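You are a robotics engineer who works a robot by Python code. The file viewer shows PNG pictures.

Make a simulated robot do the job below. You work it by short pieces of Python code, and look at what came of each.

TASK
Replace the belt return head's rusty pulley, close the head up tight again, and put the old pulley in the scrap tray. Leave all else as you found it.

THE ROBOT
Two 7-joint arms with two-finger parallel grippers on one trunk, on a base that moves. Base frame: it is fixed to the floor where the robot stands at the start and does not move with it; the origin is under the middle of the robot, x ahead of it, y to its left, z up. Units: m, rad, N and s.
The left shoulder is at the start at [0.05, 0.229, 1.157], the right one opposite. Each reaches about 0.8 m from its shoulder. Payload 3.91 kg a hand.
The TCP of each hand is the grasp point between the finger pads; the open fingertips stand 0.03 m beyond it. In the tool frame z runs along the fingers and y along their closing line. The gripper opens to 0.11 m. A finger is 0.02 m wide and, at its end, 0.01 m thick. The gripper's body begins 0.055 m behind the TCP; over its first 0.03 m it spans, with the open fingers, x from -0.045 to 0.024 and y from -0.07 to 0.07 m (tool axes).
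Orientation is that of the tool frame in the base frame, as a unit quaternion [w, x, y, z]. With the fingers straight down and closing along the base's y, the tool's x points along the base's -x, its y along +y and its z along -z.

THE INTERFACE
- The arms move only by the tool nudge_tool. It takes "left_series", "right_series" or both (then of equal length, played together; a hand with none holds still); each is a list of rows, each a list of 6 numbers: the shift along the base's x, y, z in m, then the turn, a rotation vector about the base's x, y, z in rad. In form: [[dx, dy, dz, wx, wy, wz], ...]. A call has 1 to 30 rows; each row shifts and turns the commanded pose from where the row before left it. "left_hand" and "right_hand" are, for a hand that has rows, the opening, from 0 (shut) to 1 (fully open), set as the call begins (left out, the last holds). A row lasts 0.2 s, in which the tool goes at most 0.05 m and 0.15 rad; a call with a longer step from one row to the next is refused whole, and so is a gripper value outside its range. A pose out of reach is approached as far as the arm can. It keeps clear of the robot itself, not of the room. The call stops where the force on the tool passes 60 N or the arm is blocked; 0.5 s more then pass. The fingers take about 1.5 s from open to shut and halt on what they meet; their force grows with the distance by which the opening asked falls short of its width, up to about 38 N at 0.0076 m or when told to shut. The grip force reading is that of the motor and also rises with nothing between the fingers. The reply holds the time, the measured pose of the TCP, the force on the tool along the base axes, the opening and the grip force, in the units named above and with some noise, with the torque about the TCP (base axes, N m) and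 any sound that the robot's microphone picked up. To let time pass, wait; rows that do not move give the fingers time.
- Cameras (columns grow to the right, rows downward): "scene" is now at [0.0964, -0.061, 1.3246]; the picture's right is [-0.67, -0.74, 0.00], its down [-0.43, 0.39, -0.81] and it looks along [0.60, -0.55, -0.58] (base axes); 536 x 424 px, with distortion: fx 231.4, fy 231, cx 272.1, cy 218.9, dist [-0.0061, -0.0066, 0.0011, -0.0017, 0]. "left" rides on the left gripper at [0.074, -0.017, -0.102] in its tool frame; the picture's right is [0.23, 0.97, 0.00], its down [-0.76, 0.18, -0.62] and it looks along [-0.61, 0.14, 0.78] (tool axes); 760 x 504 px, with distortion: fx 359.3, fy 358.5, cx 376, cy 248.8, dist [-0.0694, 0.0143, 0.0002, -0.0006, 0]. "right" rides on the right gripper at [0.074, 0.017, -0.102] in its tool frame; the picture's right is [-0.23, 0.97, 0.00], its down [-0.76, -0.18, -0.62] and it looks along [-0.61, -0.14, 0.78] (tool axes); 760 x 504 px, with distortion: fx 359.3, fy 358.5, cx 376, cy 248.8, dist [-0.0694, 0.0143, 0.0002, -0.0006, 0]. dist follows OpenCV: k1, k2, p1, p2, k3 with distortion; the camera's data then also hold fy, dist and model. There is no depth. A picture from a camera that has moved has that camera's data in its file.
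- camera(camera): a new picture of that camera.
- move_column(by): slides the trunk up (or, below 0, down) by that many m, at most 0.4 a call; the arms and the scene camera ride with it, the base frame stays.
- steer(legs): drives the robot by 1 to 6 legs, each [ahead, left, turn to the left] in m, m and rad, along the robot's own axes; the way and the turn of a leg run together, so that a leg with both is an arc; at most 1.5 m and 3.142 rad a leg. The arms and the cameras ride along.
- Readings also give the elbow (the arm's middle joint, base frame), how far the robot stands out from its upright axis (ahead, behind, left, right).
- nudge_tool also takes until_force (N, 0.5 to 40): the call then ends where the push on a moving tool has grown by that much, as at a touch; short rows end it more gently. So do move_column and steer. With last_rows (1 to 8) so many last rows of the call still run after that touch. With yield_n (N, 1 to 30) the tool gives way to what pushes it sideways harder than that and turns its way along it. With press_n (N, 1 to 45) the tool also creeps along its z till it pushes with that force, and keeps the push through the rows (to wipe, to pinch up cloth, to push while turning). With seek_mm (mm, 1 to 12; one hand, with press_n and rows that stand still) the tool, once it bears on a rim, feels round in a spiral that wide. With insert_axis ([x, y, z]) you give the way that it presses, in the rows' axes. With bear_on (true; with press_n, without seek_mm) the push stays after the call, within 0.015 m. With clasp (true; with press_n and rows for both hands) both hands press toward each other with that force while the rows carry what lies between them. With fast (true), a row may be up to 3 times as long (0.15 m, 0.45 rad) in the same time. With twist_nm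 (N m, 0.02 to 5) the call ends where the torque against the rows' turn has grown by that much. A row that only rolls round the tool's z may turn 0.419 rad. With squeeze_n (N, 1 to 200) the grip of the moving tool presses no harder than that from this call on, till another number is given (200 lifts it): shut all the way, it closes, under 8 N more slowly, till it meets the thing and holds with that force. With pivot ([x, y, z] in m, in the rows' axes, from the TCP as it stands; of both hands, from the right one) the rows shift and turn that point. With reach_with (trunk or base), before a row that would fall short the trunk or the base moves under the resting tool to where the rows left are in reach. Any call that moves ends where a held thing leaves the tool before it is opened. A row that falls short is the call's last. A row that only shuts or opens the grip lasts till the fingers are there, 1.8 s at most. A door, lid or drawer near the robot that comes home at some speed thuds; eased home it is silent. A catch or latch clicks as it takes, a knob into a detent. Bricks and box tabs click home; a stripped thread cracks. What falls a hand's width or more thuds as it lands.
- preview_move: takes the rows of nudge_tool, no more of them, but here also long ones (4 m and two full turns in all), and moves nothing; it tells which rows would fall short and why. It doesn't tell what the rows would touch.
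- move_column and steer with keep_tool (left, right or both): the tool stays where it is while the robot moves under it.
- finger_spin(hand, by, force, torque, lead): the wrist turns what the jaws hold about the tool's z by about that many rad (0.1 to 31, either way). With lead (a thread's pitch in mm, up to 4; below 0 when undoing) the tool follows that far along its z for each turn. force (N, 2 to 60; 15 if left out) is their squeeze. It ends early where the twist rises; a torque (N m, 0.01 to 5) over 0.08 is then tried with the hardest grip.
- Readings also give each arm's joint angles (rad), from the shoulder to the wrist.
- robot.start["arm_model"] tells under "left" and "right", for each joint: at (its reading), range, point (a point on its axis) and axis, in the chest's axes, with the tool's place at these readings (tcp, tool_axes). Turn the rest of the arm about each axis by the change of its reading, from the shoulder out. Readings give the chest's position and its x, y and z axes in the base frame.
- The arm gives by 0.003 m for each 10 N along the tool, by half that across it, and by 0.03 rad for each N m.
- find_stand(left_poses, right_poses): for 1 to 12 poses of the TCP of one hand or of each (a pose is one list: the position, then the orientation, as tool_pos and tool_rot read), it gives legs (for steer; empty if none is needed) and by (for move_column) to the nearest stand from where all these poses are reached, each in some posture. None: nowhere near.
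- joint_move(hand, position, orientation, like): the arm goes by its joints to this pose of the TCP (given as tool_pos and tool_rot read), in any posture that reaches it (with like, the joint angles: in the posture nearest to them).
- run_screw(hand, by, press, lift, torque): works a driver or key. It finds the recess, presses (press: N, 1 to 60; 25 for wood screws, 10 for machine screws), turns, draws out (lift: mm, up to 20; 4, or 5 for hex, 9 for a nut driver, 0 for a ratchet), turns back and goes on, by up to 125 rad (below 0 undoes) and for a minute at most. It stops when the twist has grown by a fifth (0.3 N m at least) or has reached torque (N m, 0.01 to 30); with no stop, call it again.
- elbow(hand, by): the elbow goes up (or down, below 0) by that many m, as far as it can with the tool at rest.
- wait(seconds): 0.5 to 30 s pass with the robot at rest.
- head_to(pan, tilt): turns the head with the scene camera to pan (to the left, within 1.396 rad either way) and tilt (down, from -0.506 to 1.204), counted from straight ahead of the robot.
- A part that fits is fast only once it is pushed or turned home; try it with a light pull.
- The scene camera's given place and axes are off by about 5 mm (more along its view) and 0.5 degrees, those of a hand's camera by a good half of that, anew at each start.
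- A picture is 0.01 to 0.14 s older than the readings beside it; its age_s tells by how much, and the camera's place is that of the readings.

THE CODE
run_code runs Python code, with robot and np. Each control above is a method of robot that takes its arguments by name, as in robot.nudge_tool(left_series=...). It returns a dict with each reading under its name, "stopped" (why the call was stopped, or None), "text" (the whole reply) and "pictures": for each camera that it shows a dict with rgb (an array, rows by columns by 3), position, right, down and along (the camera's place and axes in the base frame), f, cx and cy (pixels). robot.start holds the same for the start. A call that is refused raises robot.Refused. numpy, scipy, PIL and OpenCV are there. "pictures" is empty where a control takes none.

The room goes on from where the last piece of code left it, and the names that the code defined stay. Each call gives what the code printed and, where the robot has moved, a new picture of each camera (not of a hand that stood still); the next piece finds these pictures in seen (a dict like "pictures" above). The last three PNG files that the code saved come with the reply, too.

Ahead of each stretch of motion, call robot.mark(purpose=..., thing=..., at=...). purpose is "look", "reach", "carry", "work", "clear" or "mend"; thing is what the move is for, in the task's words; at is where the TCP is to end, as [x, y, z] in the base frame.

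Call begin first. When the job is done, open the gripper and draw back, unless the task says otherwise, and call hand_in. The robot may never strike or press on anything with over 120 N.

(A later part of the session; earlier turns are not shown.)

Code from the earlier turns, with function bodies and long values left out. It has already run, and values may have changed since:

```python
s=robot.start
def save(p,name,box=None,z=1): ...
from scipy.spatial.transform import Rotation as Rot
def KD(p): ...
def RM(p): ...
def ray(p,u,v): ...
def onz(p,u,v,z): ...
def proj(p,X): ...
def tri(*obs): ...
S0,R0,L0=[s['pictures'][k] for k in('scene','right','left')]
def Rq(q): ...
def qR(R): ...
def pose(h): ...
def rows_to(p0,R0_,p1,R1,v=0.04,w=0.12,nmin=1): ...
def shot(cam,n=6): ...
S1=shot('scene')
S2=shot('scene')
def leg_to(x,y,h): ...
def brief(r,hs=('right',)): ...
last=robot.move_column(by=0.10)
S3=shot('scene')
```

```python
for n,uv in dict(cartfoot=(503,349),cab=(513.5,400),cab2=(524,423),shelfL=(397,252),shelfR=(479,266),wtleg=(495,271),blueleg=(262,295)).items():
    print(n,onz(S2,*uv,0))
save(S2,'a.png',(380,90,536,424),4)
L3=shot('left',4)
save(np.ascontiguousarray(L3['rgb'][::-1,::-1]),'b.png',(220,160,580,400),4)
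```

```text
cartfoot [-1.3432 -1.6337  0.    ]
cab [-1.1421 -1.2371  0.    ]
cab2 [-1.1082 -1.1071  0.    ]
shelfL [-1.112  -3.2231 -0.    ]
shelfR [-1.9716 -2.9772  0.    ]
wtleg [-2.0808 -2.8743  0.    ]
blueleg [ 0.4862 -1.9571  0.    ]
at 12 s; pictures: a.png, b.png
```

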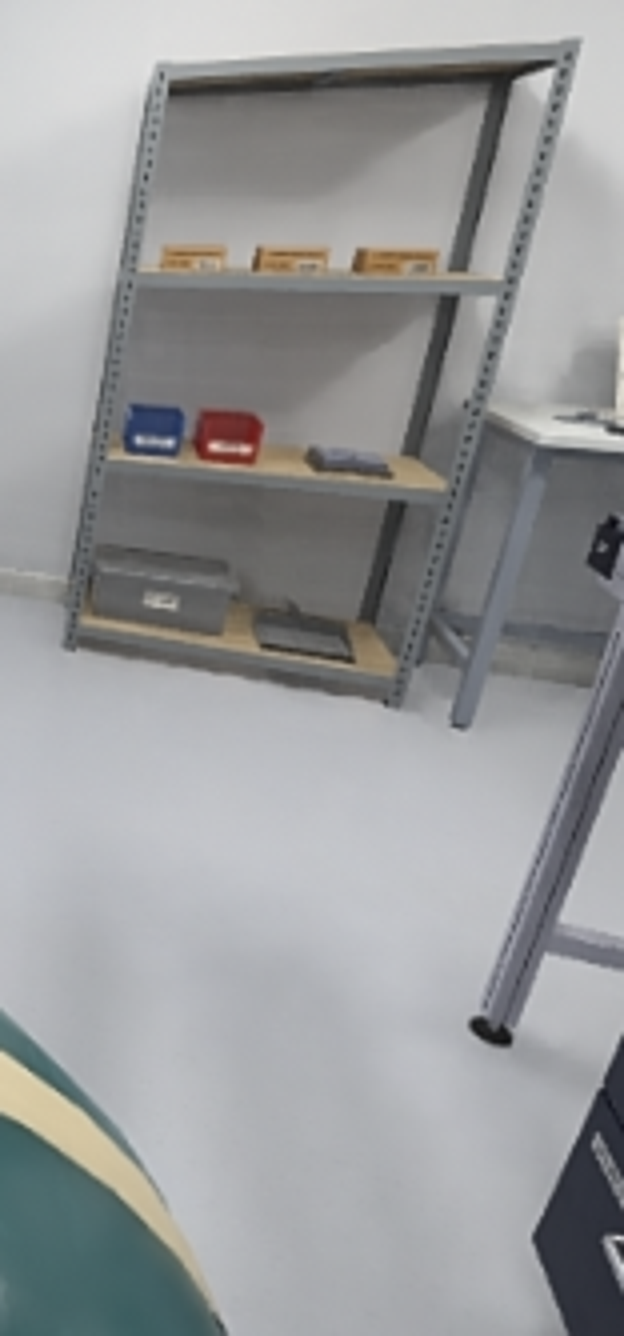

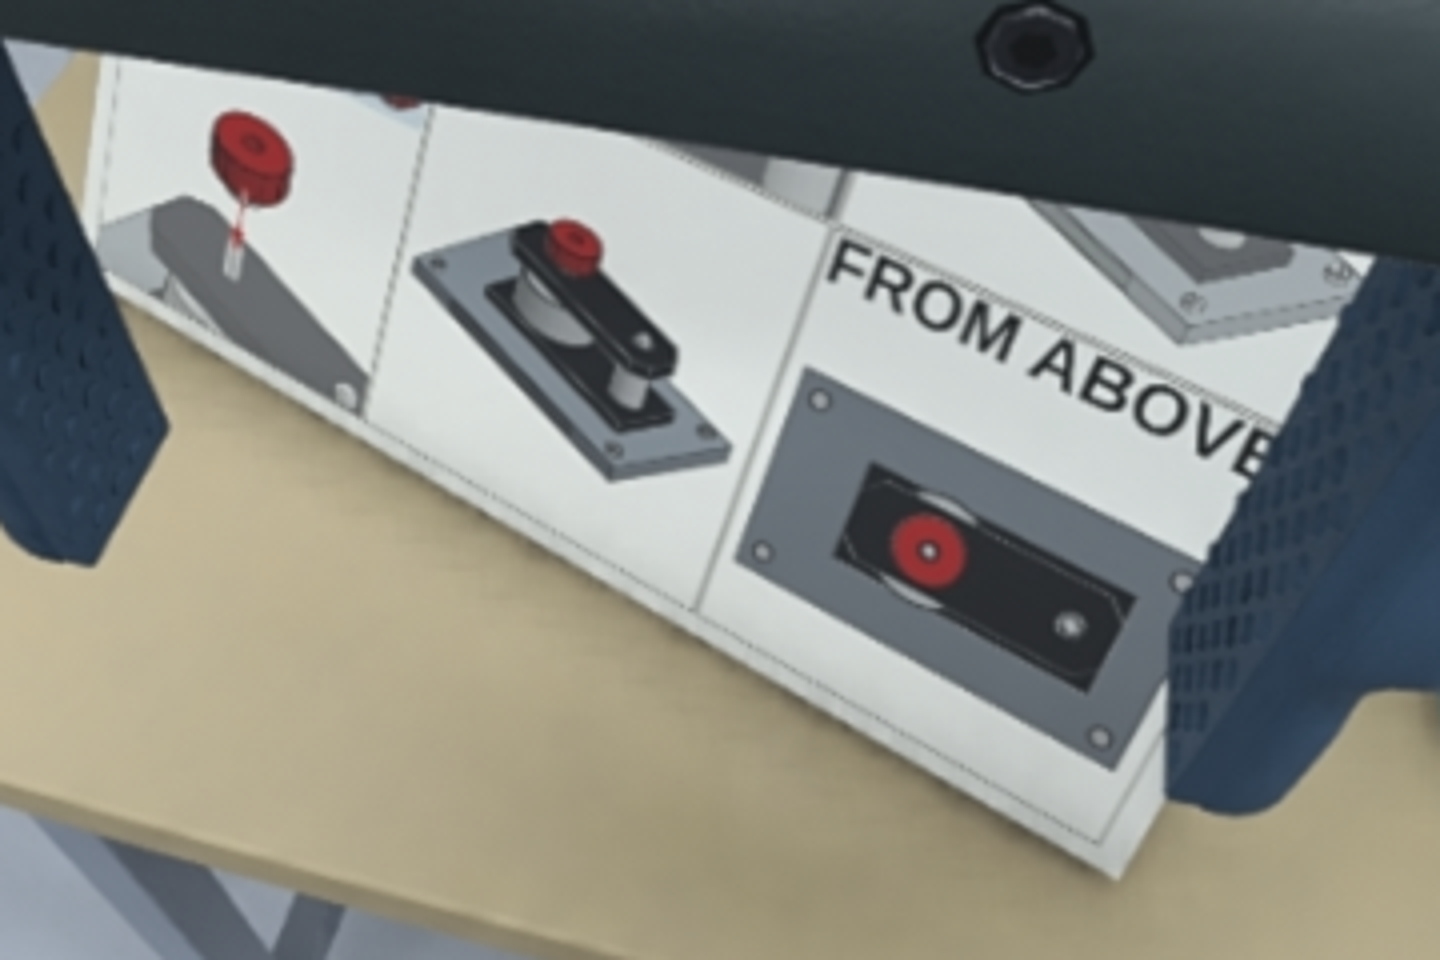

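```python
robot.mark(purpose="look",thing="new pulley and scrap tray",at=list(pose('right')[0]))
last=robot.head_to(pan=1.39,tilt=0.3)
S4=shot('scene')
save(S4,'a.png',None,2.5)
```

```text
at 14 s; pictures: scene, a.png
```

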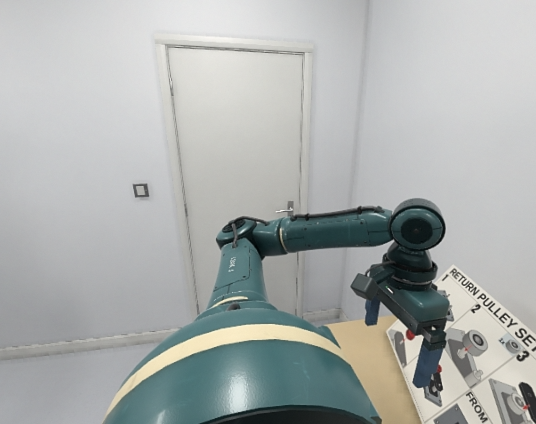

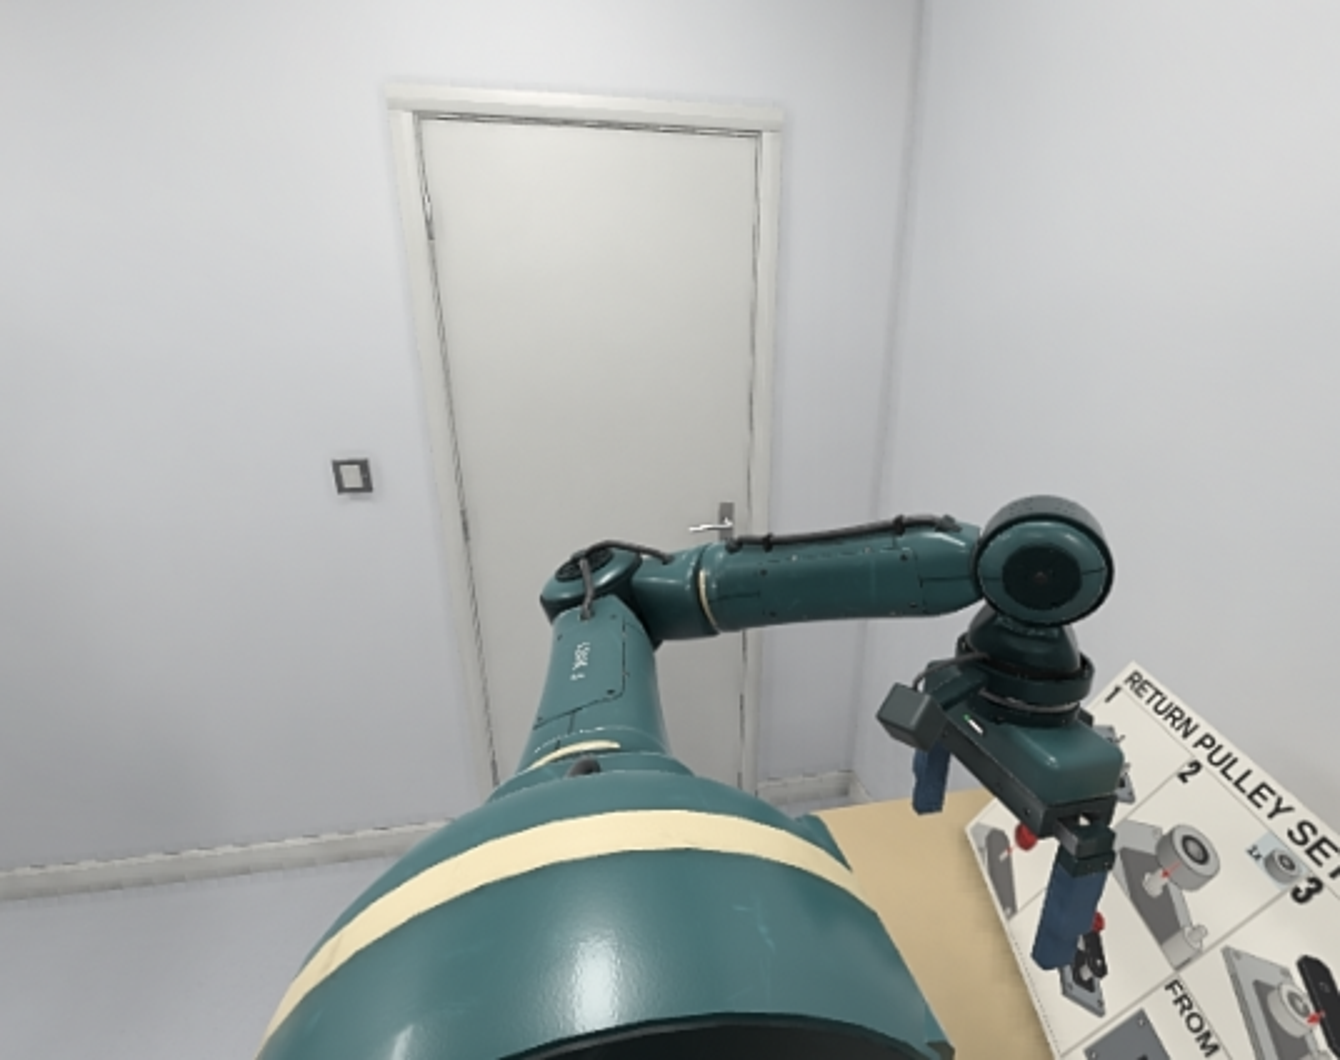

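```python
robot.mark(purpose="look",thing="new pulley and scrap tray",at=[-0.5,-0.1,1.136])
last=robot.head_to(pan=0.0,tilt=0.3)
last=robot.steer(legs=[[-0.17,0,0],[0,0,-2.0]]); brief(last)
S5=shot('scene')
save(S5,'a.png',None,2.8)
```

```text
t 22.0 stopped None base [-0.0142, -0.1482, -2.319] chest [-0.0171, -0.1507, 1.2579]
right [-0.4937, -0.0948, 1.1391] [0.0, 0.916, 0.401, -0.001] F [0.5, 0.3, 0.3] T [0.02, 0.01, -0.01] w 0.11 0.0 q [0.223, 2.313, -0.377, 2.283, 2.121, -1.075, 0.34] elbow [-0.373, 0.1489, 1.4595]
at 22 s; pictures: scene, right, left, a.png
```

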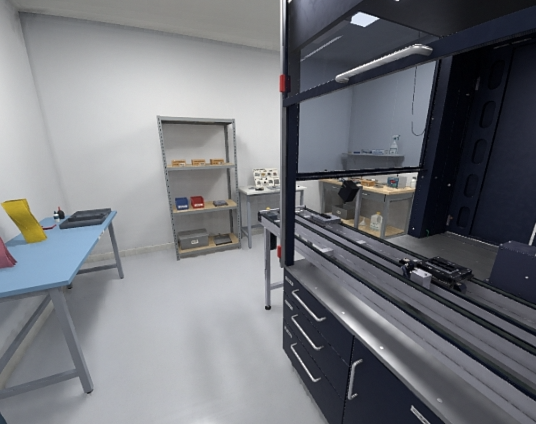

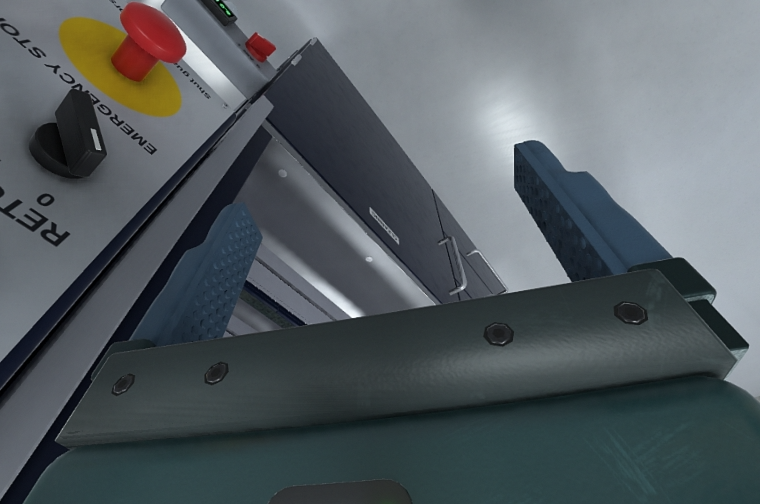

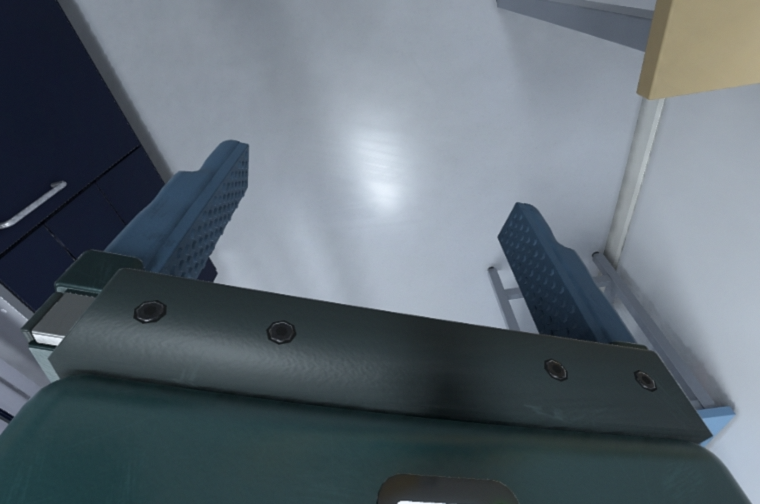

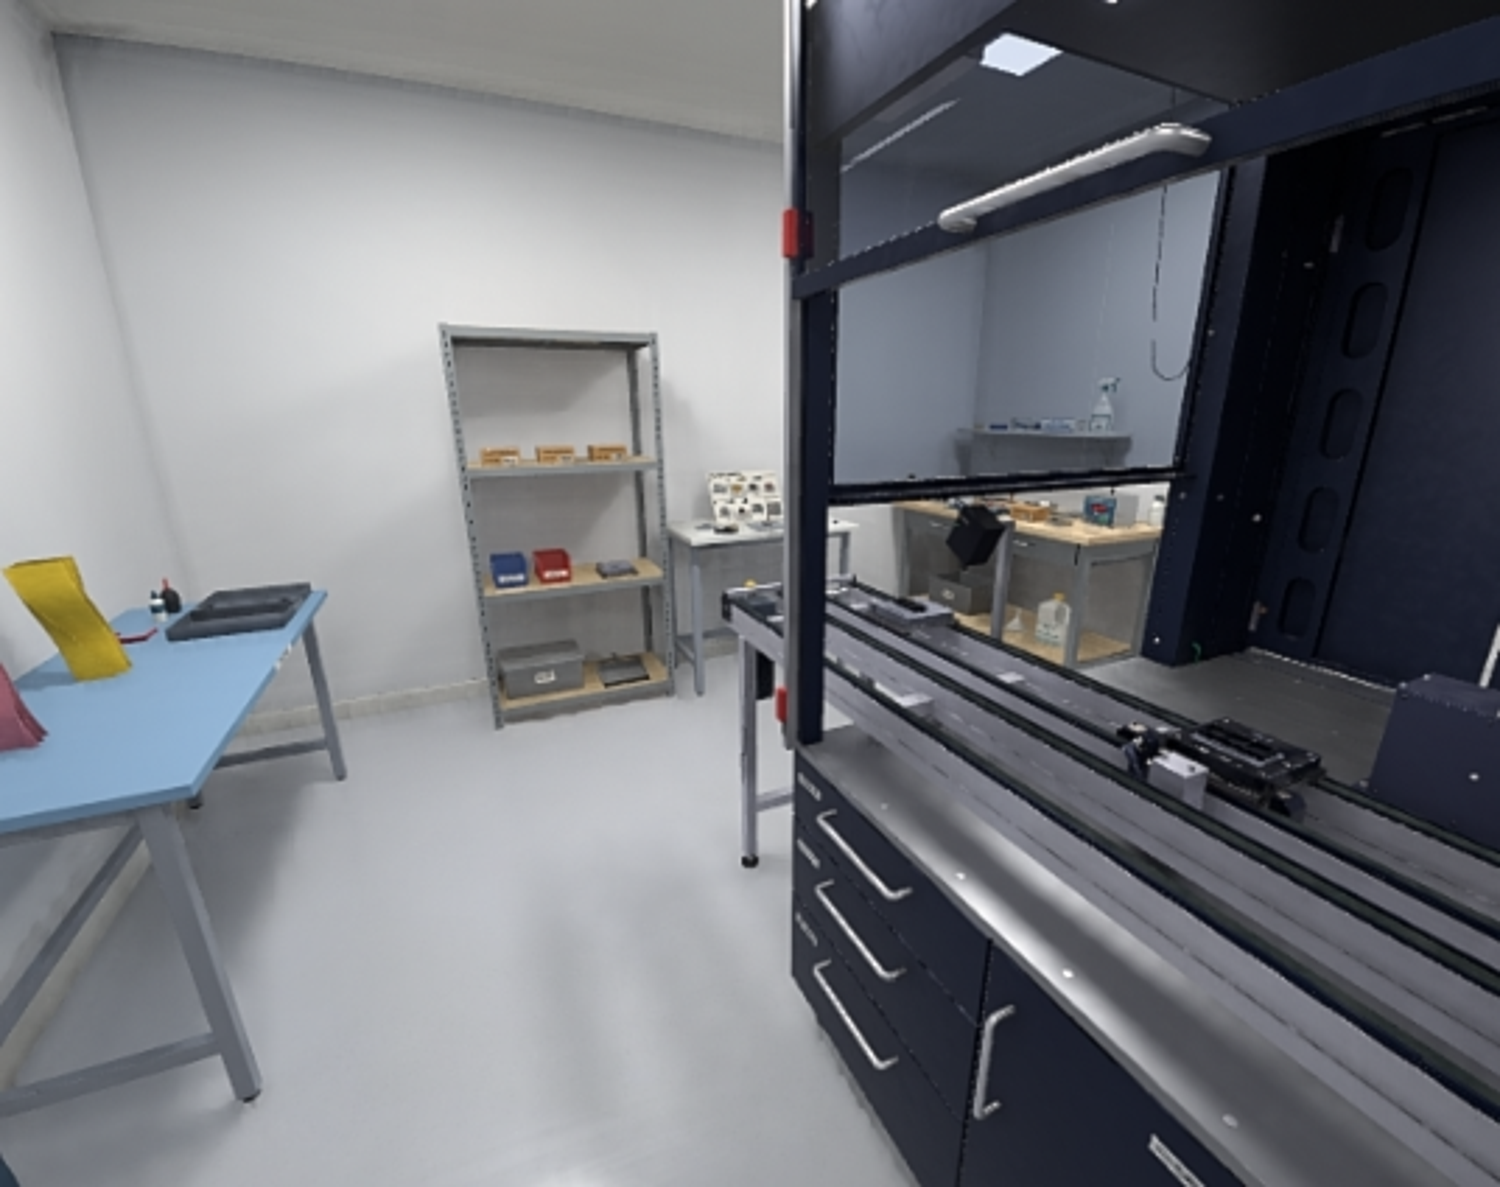

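```python
save(S5,'a.png',(0,185,130,285),9)
save(S5,'b.png',(150,140,320,270),7)
save(S5,'c.png',(270,130,440,350),6)
print(last['text'])
```

```text
time: 22.0
left_tool_pos: [0.0472, -0.6159, 1.1607]
left_tool_rot: [0.0, 0.916, 0.401, 0.0]
left_ft_force: [0.1, 0.2, -0.3]
left_ft_torque: [0.01, -0.02, 0.02]
left_grip_width: 0.1097
left_grip_force: 0.0
left_joint angles: [1.604, 1.559, -1.246, 2.26, 1.803, -1.845, 0.733]
left_elbow: [0.3313, -0.5706, 1.2621]
right_tool_pos: [-0.4937, -0.0948, 1.1391]
right_tool_rot: [0.0, 0.916, 0.401, -0.001]
right_ft_force: [0.5, 0.3, 0.3]
right_ft_torque: [0.02, 0.01, -0.01]
right_grip_width: 0.11
right_grip_force: 0.0
right_joint angles: [0.223, 2.313, -0.377, 2.283, 2.121, -1.075, 0.34]
right_elbow: [-0.373, 0.1489, 1.4595]
trunk travel left (down, up): [-0.478, 0.025]
robot x, y, heading: [-0.0142, -0.1482, -2.319]
stands out: [0.347, 0.295, 0.601, 0.533]
chest position: [-0.0171, -0.1507, 1.2579]
chest axes: [[-0.6776, -0.7355, 0.0], [0.7355, -0.6776, 0.0], [0.0, 0.0, 1.0]]
head pan, tilt: [-0.002, 0.302]
at 22 s; pictures: a.png, b.png, c.png
```

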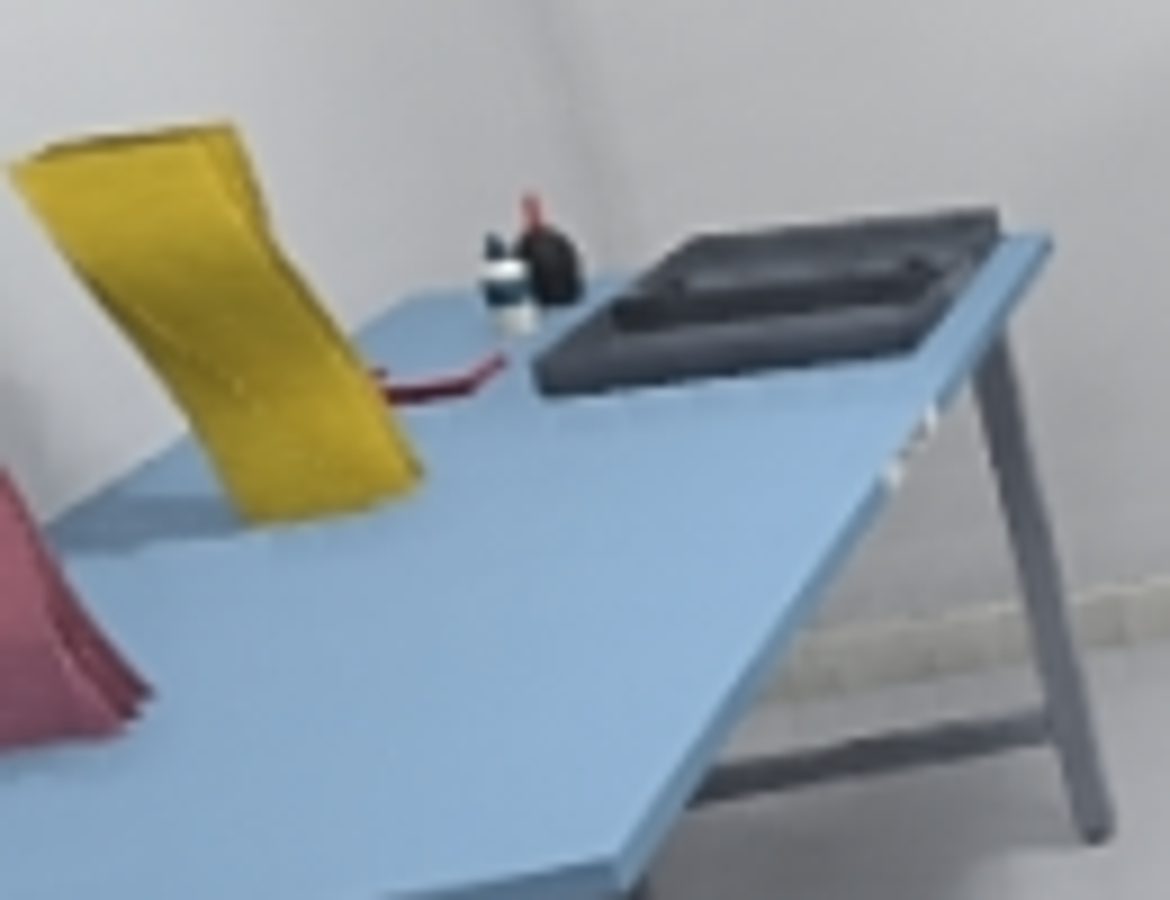

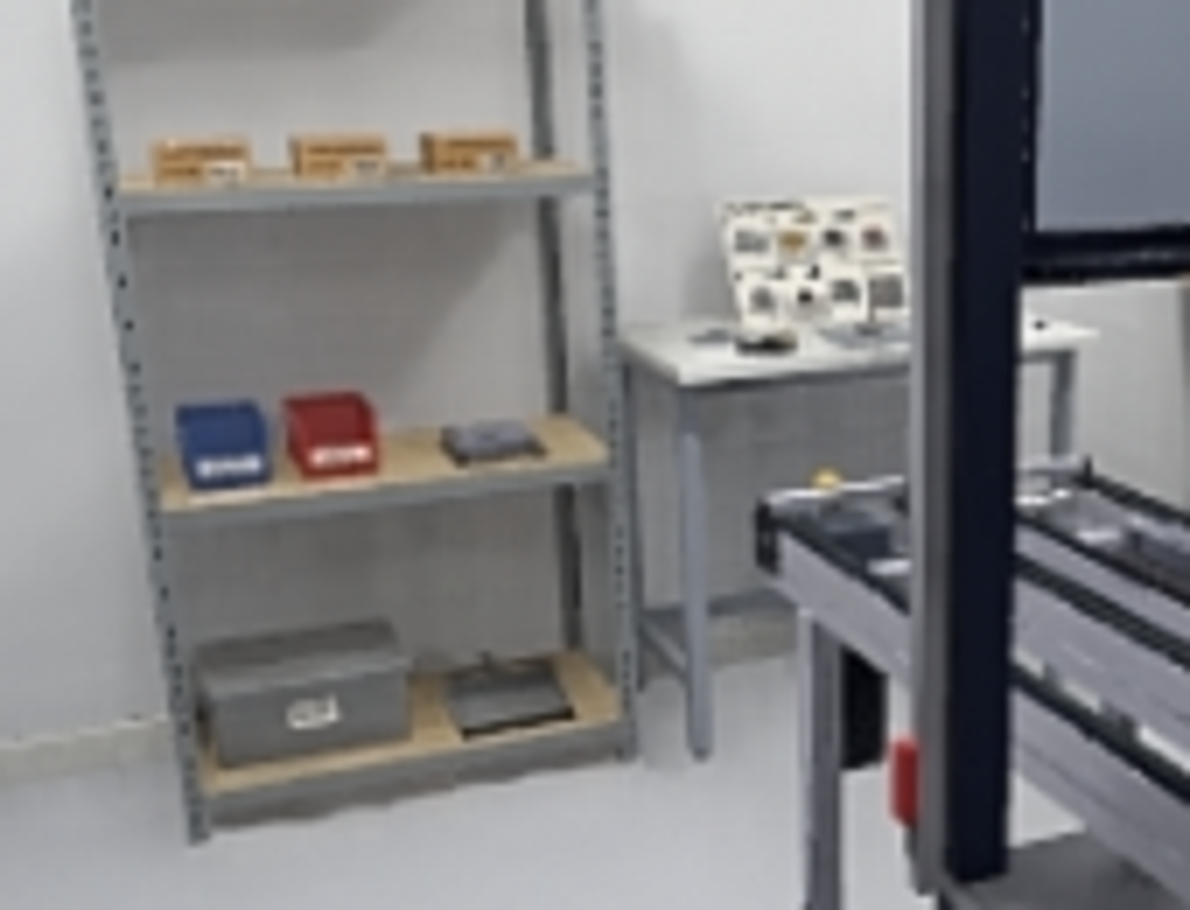

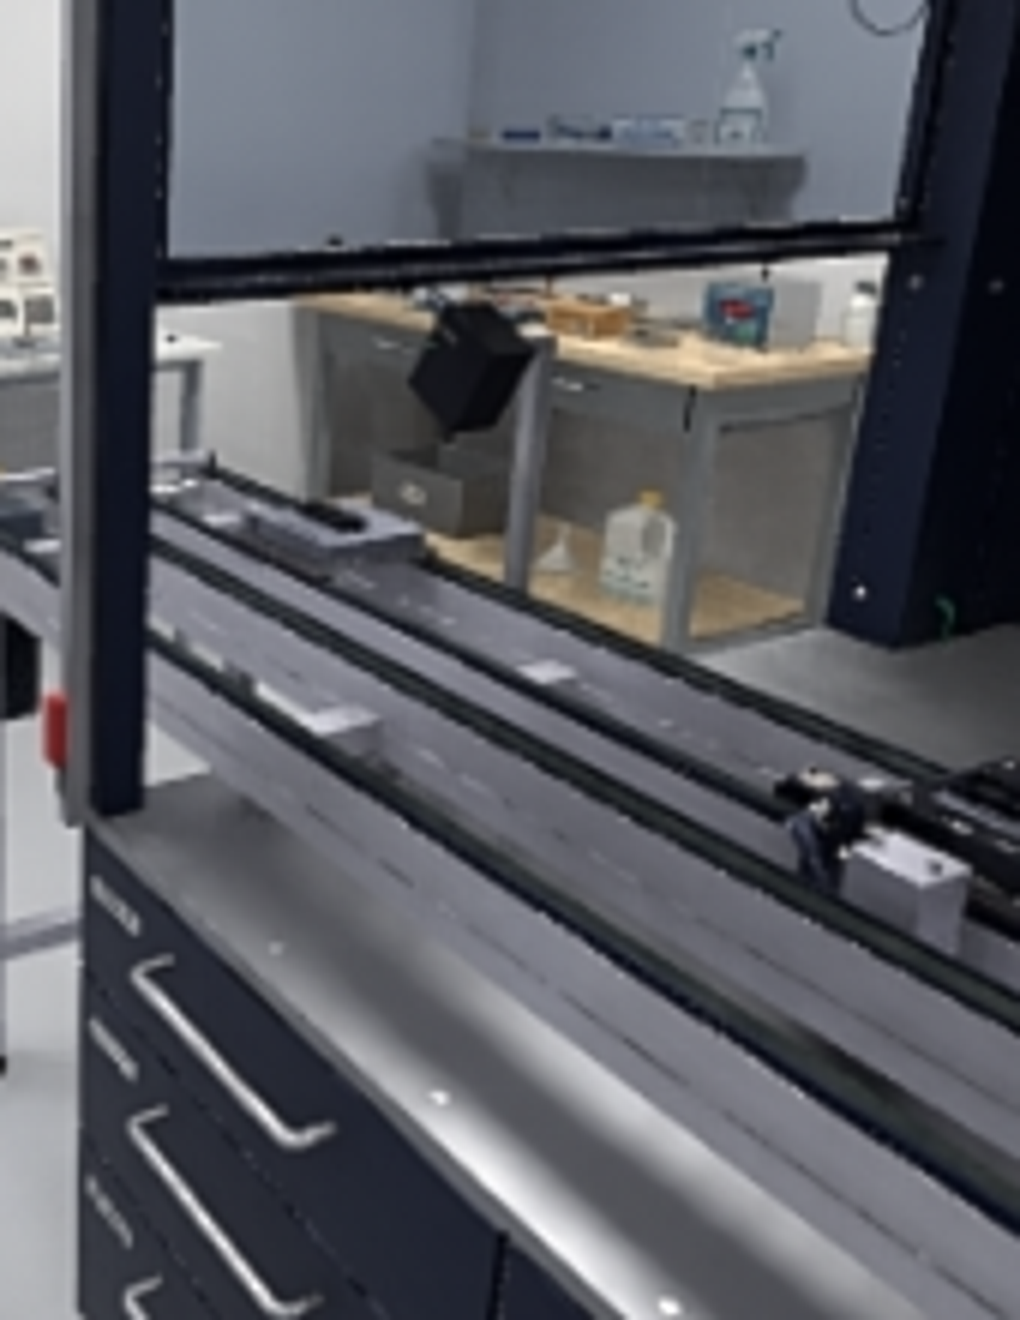

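```python
print(tri((S1,308,166.5),(S3,176.5,185)))
H=-0.305
U=np.array([np.cos(H),np.sin(H),0]);V=np.array([-np.sin(H),np.cos(H),0]);Z=np.array([0,0,1.])
def W(u,v,z=0): return u*U+v*V+z*Z
def B(X): X=np.array(X,float); return np.array([X@U,X@V,X@Z]).T
t=W(0.2,-0.33)
robot.mark(purpose="reach",thing="belt return head",at=list(W(0.483,-0.72,1.137)))
last=robot.steer(legs=[leg_to(t[0],t[1],H)]); brief(last,('left','right'))
last=robot.head_to(pan=0.15,tilt=0.8)
S6=shot('scene')
save(S6,'a.png',(0,100,420,330),3.5)
```

```text
(array([ 0.7036, -0.1633,  1.1322]), [np.float64(0.0007261897061471655), np.float64(0.0007261897061472725)])
t 27.5 stopped None base [0.0886, -0.3717, -0.295] chest [0.0915, -0.377, 1.2581]
left [0.4804, -0.1154, 1.1601] [0.001, 0.146, 0.989, 0.0] F [0.1, 0.4, 0.2] T [0.0, 0.0, 0.0] w 0.1097 0.0 q [1.604, 1.56, -1.246, 2.26, 1.803, -1.843, 0.731] elbow [0.3171, 0.1188, 1.2659]
right [0.249, -0.8294, 1.1382] [0.0, 0.145, 0.989, 0.0] F [-1.0, 0.6, -0.3] T [0.01, 0.0, 0.02] w 0.11 0.1 q [0.223, 2.313, -0.377, 2.283, 2.121, -1.077, 0.34] elbow [-0.0188, -0.8255, 1.4625]
  > cut short: leg 1
at 29 s; pictures: scene, right, left, a.png
```

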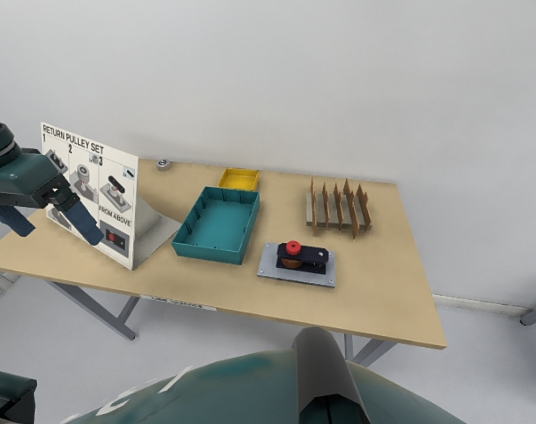

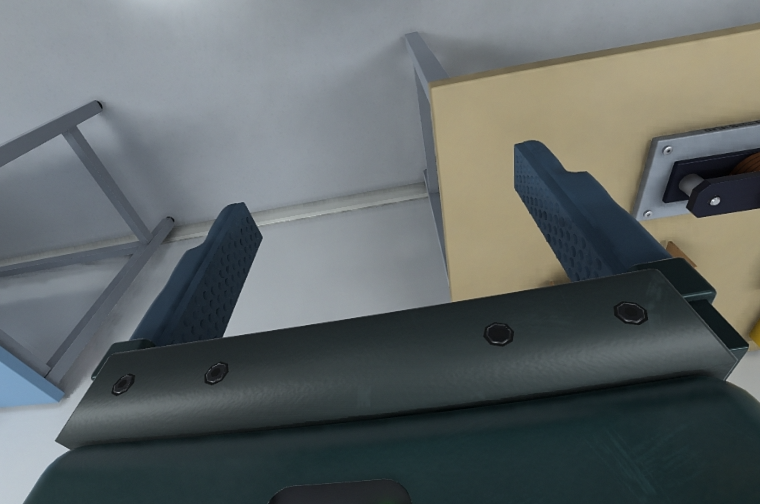

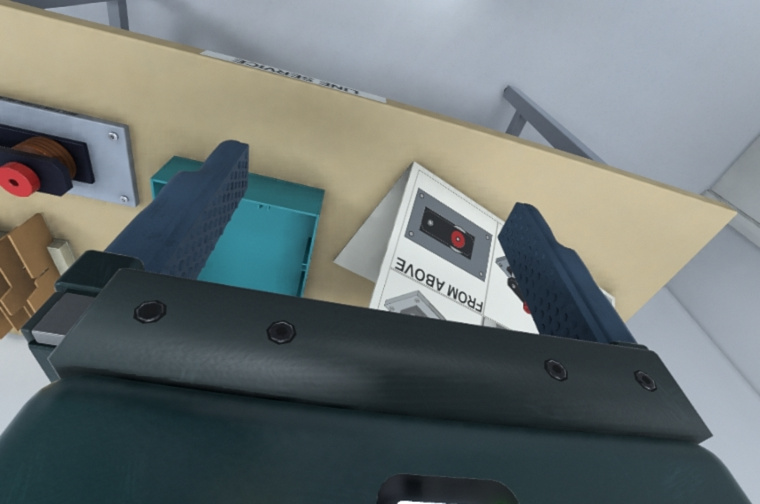

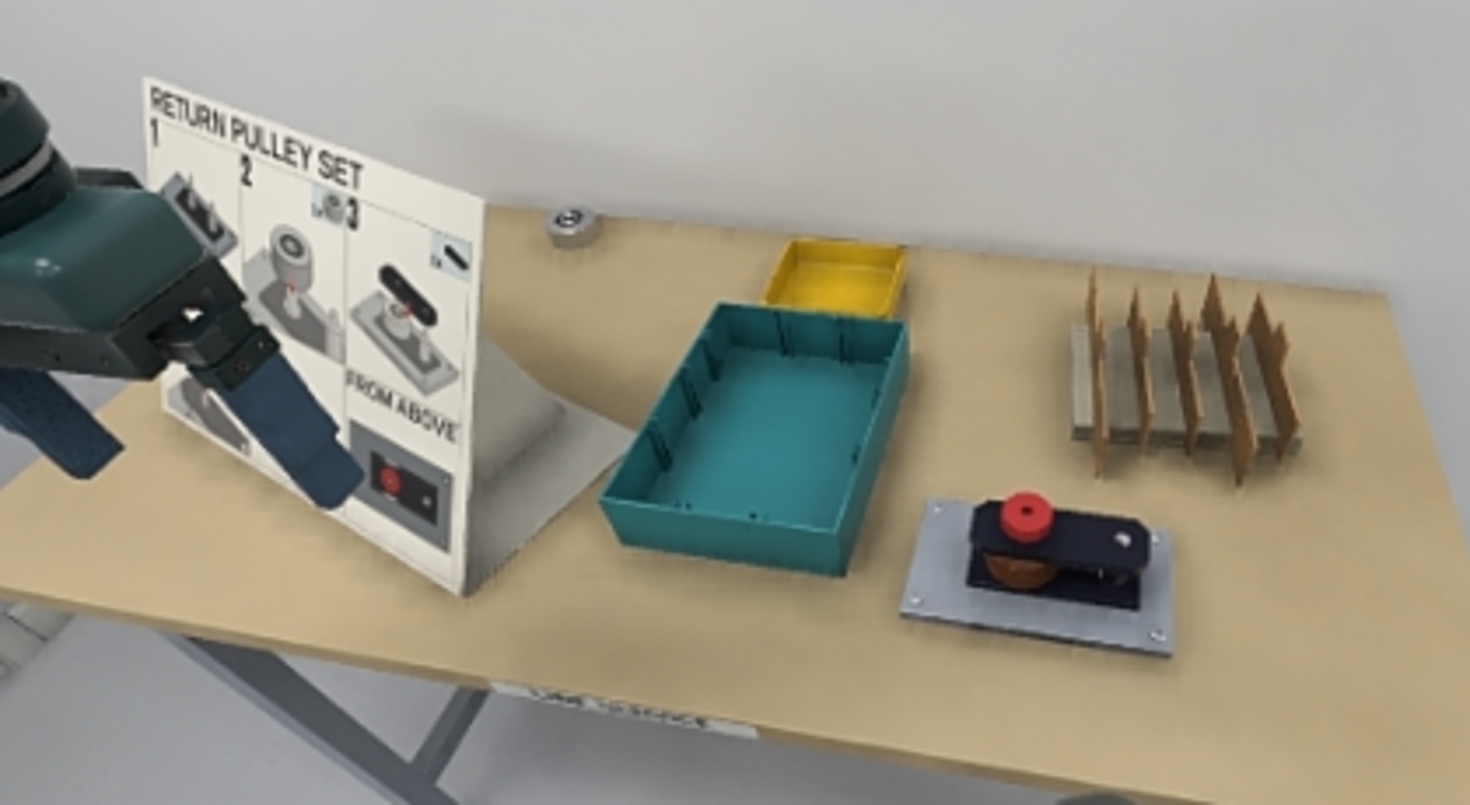

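```python
L6=shot('left');R6=shot('right')
save(L6,'a.png',(0,80,160,220),8)
save(R6,'b.png',(620,110,760,230),8)
save(S6,'c.png',(250,230,345,295),14)
print(B(onz(S6,163,163,0.89)),B(onz(S6,163,168,0.87)))
```

```text
[1.0543 0.2602 0.89  ] [1.0474 0.2638 0.87  ]
at 29 s; pictures: a.png, b.png, c.png
```

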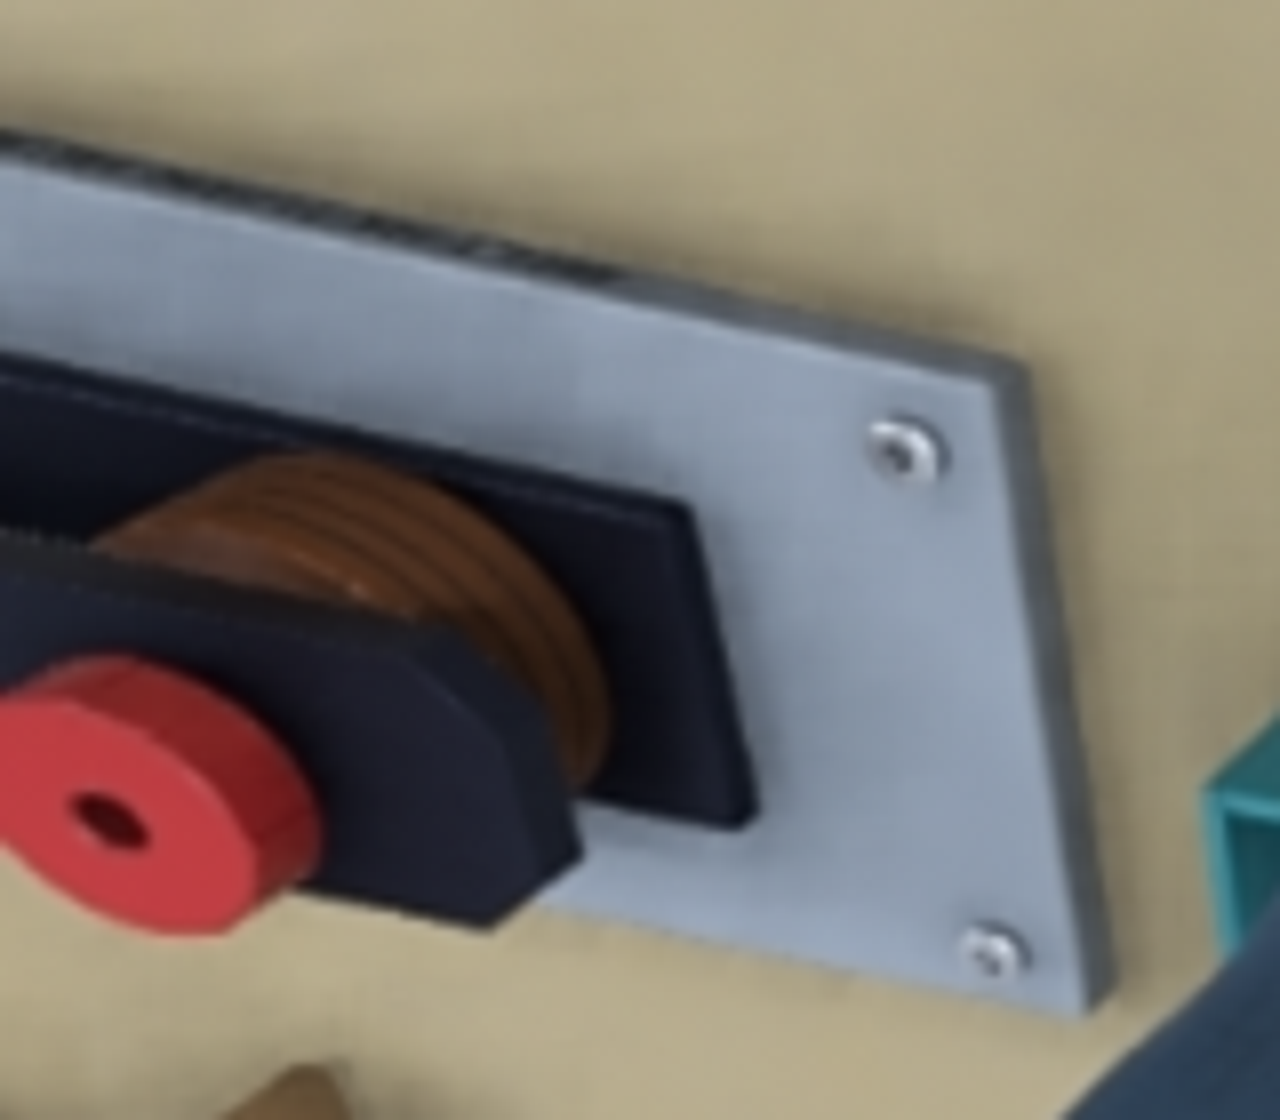

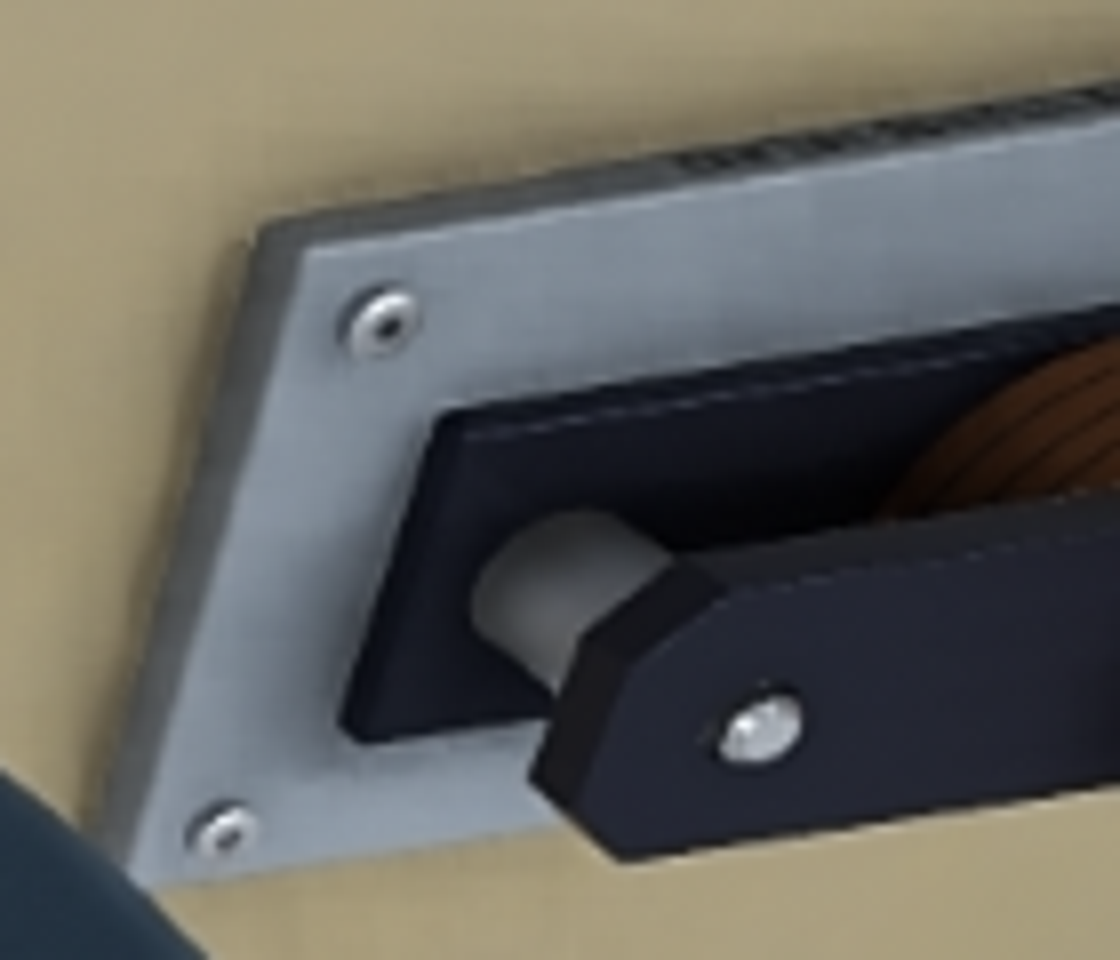

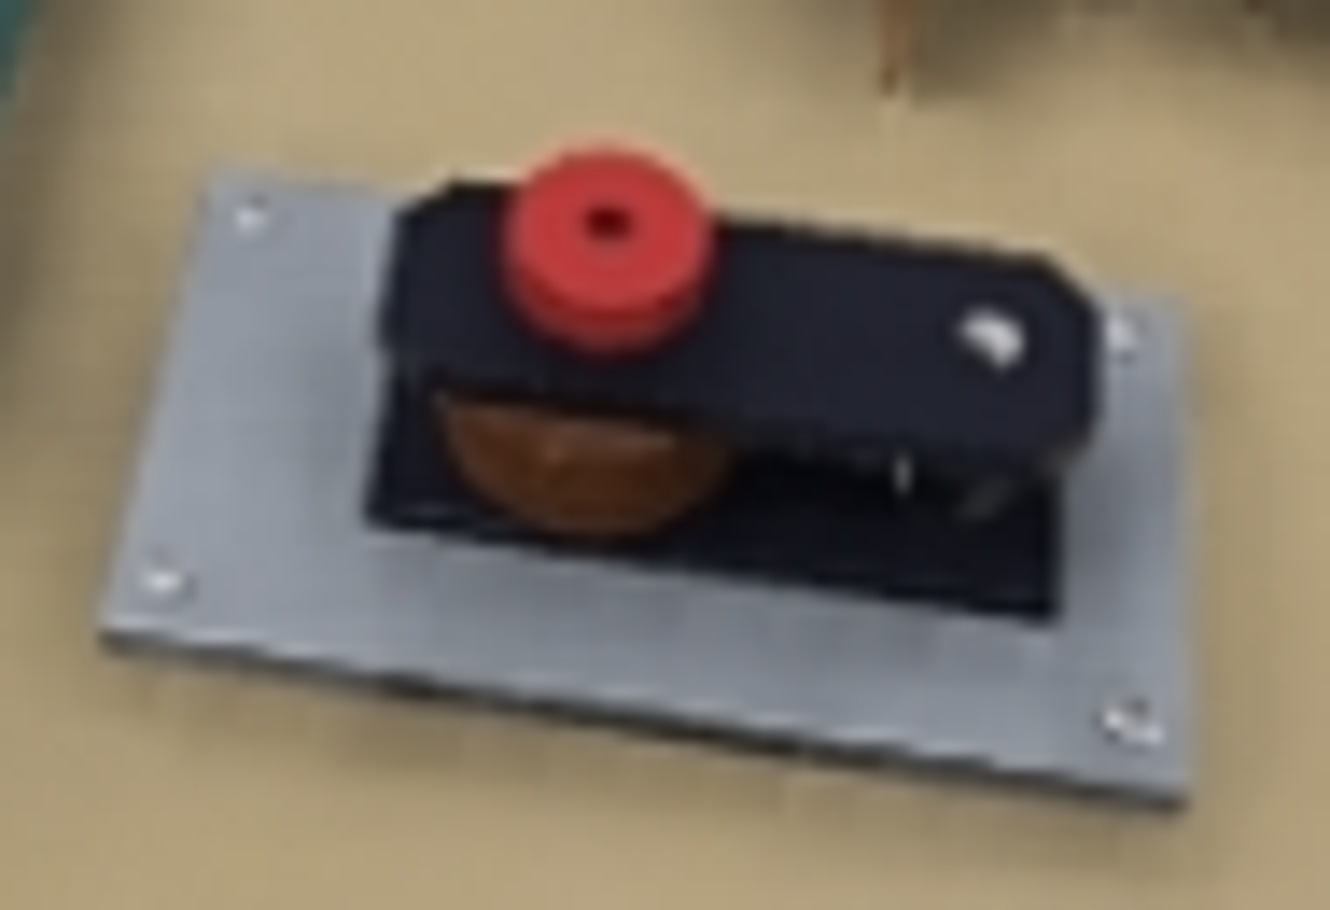

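```python
def px(box,z,X,Y): return (box[0]+X/z-0.5,box[1]+Y/z-0.5)
l=lambda X,Y:(L6,*px((0,80),8,X,Y)); r_=lambda X,Y:(R6,*px((620,110),8,X,Y)); c=lambda X,Y:(S6,*px((250,230),14,X,Y))
for n,o in dict(nut=(l(110,820),c(606,221)),sNL=(l(897,456),c(160,580)),sFL=(l(988,957),c(250,213)),sNR=(r_(388,326),c(1132,718)),sFR=(r_(230,836),c(1115,330)),pin=(r_(770,730),c(992,333)),
   plFR=(r_(625,862),c(1040,255)),plFL=(l(490,932),c(455,182))).items():
    X,e=tri(*o); print(n,B(X),np.round(e,4))
for n,o in dict(bNL=l(1028,368),bNR=r_(258,230)).items(): print(n,B(onz(*o,0.87)))
for n,o in dict(tNL=l(992,385),tNR=r_(305,250),tFL=l(1085,1015)).items(): print(n,B(onz(*o,0.88)))
for n,uv in dict(yFL=(226,168.3),yFR=(259,170),yNL=(218,186),yNR=(255,190.5)).items(): print(n,B(onz(S6,*uv,0.90)))
print('yellow',[B(tri((S6,*a),(S3,*b),(S1,*c_))[0]) for a,b,c_ in [((226,168),(237.5,186.3),(325.5,195.7)),((258.7,169.8),(271.2,186),(356,197.3))]])
print('teal',[B(tri((S6,*a),(S3,*b),(S1,*c_))[0]) for a,b,c_ in [((204.5,186.3),(224.7,207.2),(320,206)),((259,191.5),(281.7,207.2),(372.7,210.5)),((171,242.2),(209.7,270.8),(316.5,246.3)),((239,252),(284,270.8),(386.3,254.7))]])
print('sheet',[B(tri((S6,*a),(S3,*b),(S1,*c_))[0]) for a,b,c_ in [((41,121.5),(40,154),(194.7,145.5)),((138.5,157),(176.2,184.7),(307.3,165.8))]])
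print('wall',B(onz(S6,396,184,0.87)),B(onz(S6,140,159,0.87)))
```

```text
nut [ 0.6718 -0.3101  0.9453] [0.0016 0.0016]
sNL [ 0.6274 -0.2356  0.8824] [0.0016 0.0016]
sFL [ 0.712  -0.2371  0.8839] [0. 0.]
sNR [ 0.6303 -0.4156  0.8755] [0.0001 0.0001]
sFR [ 0.7204 -0.4137  0.8712] [0.0004 0.0004]
pin [ 0.6755 -0.382   0.9234] [0.001 0.001]
plFR [ 0.6983 -0.3912  0.9191] [0.001 0.001]
plFL [ 0.6931 -0.2805  0.9255] [0.0006 0.0006]
bNL [ 0.6182 -0.2231  0.87  ]
bNR [ 0.6151 -0.4338  0.87  ]
tNL [ 0.6168 -0.2225  0.88  ]
tNR [ 0.6139 -0.4337  0.88  ]
tFL [ 0.7227 -0.2258  0.88  ]
yFL [ 1.0443 -0.013   0.9   ]
yFR [ 1.054  -0.1426  0.9   ]
yNL [ 0.9312 -0.0187  0.9   ]
yNR [ 0.9277 -0.1545  0.9   ]
yellow [array([ 1.0438, -0.0136,  0.9019]), array([ 1.0524, -0.1414,  0.901 ])]
teal [array([0.8856, 0.0075, 0.9313]), array([ 0.8893, -0.1771,  0.9303]), array([0.6457, 0.0091, 0.9281]), array([ 0.6457, -0.1757,  0.9282])]
sheet [array([0.8583, 0.4525, 1.1338]), array([0.7209, 0.057 , 1.1331])]
wall [ 1.0928 -0.6705  0.87  ] [1.0969 0.3978 0.87  ]
at 29 s; pictures: none, as the robot has not moved
```

```python
AM=s['arm_model']
def fk(h,q):
    m=AM[h]; P=np.array(m['point']);A=np.array(m['axis']);A=A/np.linalg.norm(A,axis=1)[:,None]
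    Rr=np.eye(3);t=np.zeros(3);pts=[];axs=[]
    for i in range(7):
        pts.append(Rr@P[i]+t);axs.append(Rr@A[i])
        Ri=Rot.from_rotvec(A[i]*(q[i]-m['at'][i])).as_matrix()
        t=Rr@(P[i]-Ri@P[i])+t;Rr=Rr@Ri
    T=np.array(m['tool_axes']).T
    return Rr@np.array(m['tcp'])+t,Rr@T,np.array(pts),np.array(axs)
def chest(r=None):
    r=r or last
    return np.array(r['chest position']),np.array(r['chest axes']).T
for h in('left','right'):
    p,Rm,pts,_=fk(h,last[h+'_joint angles']);c0,C=chest()
    print(c0+C@p,last[h+'_tool_pos'],c0+C@pts[3],last[h+'_elbow'])
RD=Rot.from_matrix(np.diag([-1,1,-1.]))
def Rt(yaw=0,lean=0):
    # yaw from the bench normal; lean>0: fingertips point ahead (away from the camera side)
    return Rot.from_euler('z',H+yaw)*Rot.from_euler('y',-lean)*RD
def P7(u,v,z,yaw=0,lean=0): return [float(x) for x in list(W(u,v,z))+qR(Rt(yaw,lean))]
for lean in (0,0.3,0.5):
    r=robot.find_stand(left_poses=[P7(1.05,0.26,0.905,0,lean)])
    print(lean,{k:v for k,v in r.items() if k not in('pictures',)})
r=robot.find_stand(left_poses=[P7(1.05,0.26,0.905,0,0.3),P7(0.99,-0.08,0.91,0,0.3),P7(0.672,-0.31,0.92,-0.5,0.3)],right_poses=[P7(0.672,-0.31,0.96)])
print(r['text'])
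```

```text
[ 0.4813 -0.1175  1.1607] [0.4803, -0.1156, 1.1602] [0.3149 0.1183 1.2652] [0.3171, 0.1188, 1.2659]
[ 0.2504 -0.8306  1.1383] [0.249, -0.8296, 1.1381] [-0.0191 -0.8268  1.4613] [-0.0188, -0.8255, 1.4625]
0 {'stopped': None, 'text': 'legs: [[0.15, 0.45, 0.0], [0.0, 0.0, -1.047]]\nby: -0.3', 'legs': [[0.15, 0.45, 0.0], [0.0, 0.0, -1.047]], 'by': -0.3}
0.3 {'stopped': None, 'text': 'legs: [[0.15, 0.375, 0.0], [0.0, 0.0, -0.524]]\nby: -0.1', 'legs': [[0.15, 0.375, 0.0], [0.0, 0.0, -0.524]], 'by': -0.1}
0.5 {'stopped': None, 'text': 'legs: [[0.15, 0.3, 0.0], [0.0, 0.0, -0.524]]\nby: -0.1', 'legs': [[0.15, 0.3, 0.0], [0.0, 0.0, -0.524]], 'by': -0.1}
legs: [[0.15, 0.3, 0.0], [0.0, 0.0, -0.524]]
by: -0.1
at 29 s; pictures: scene
```

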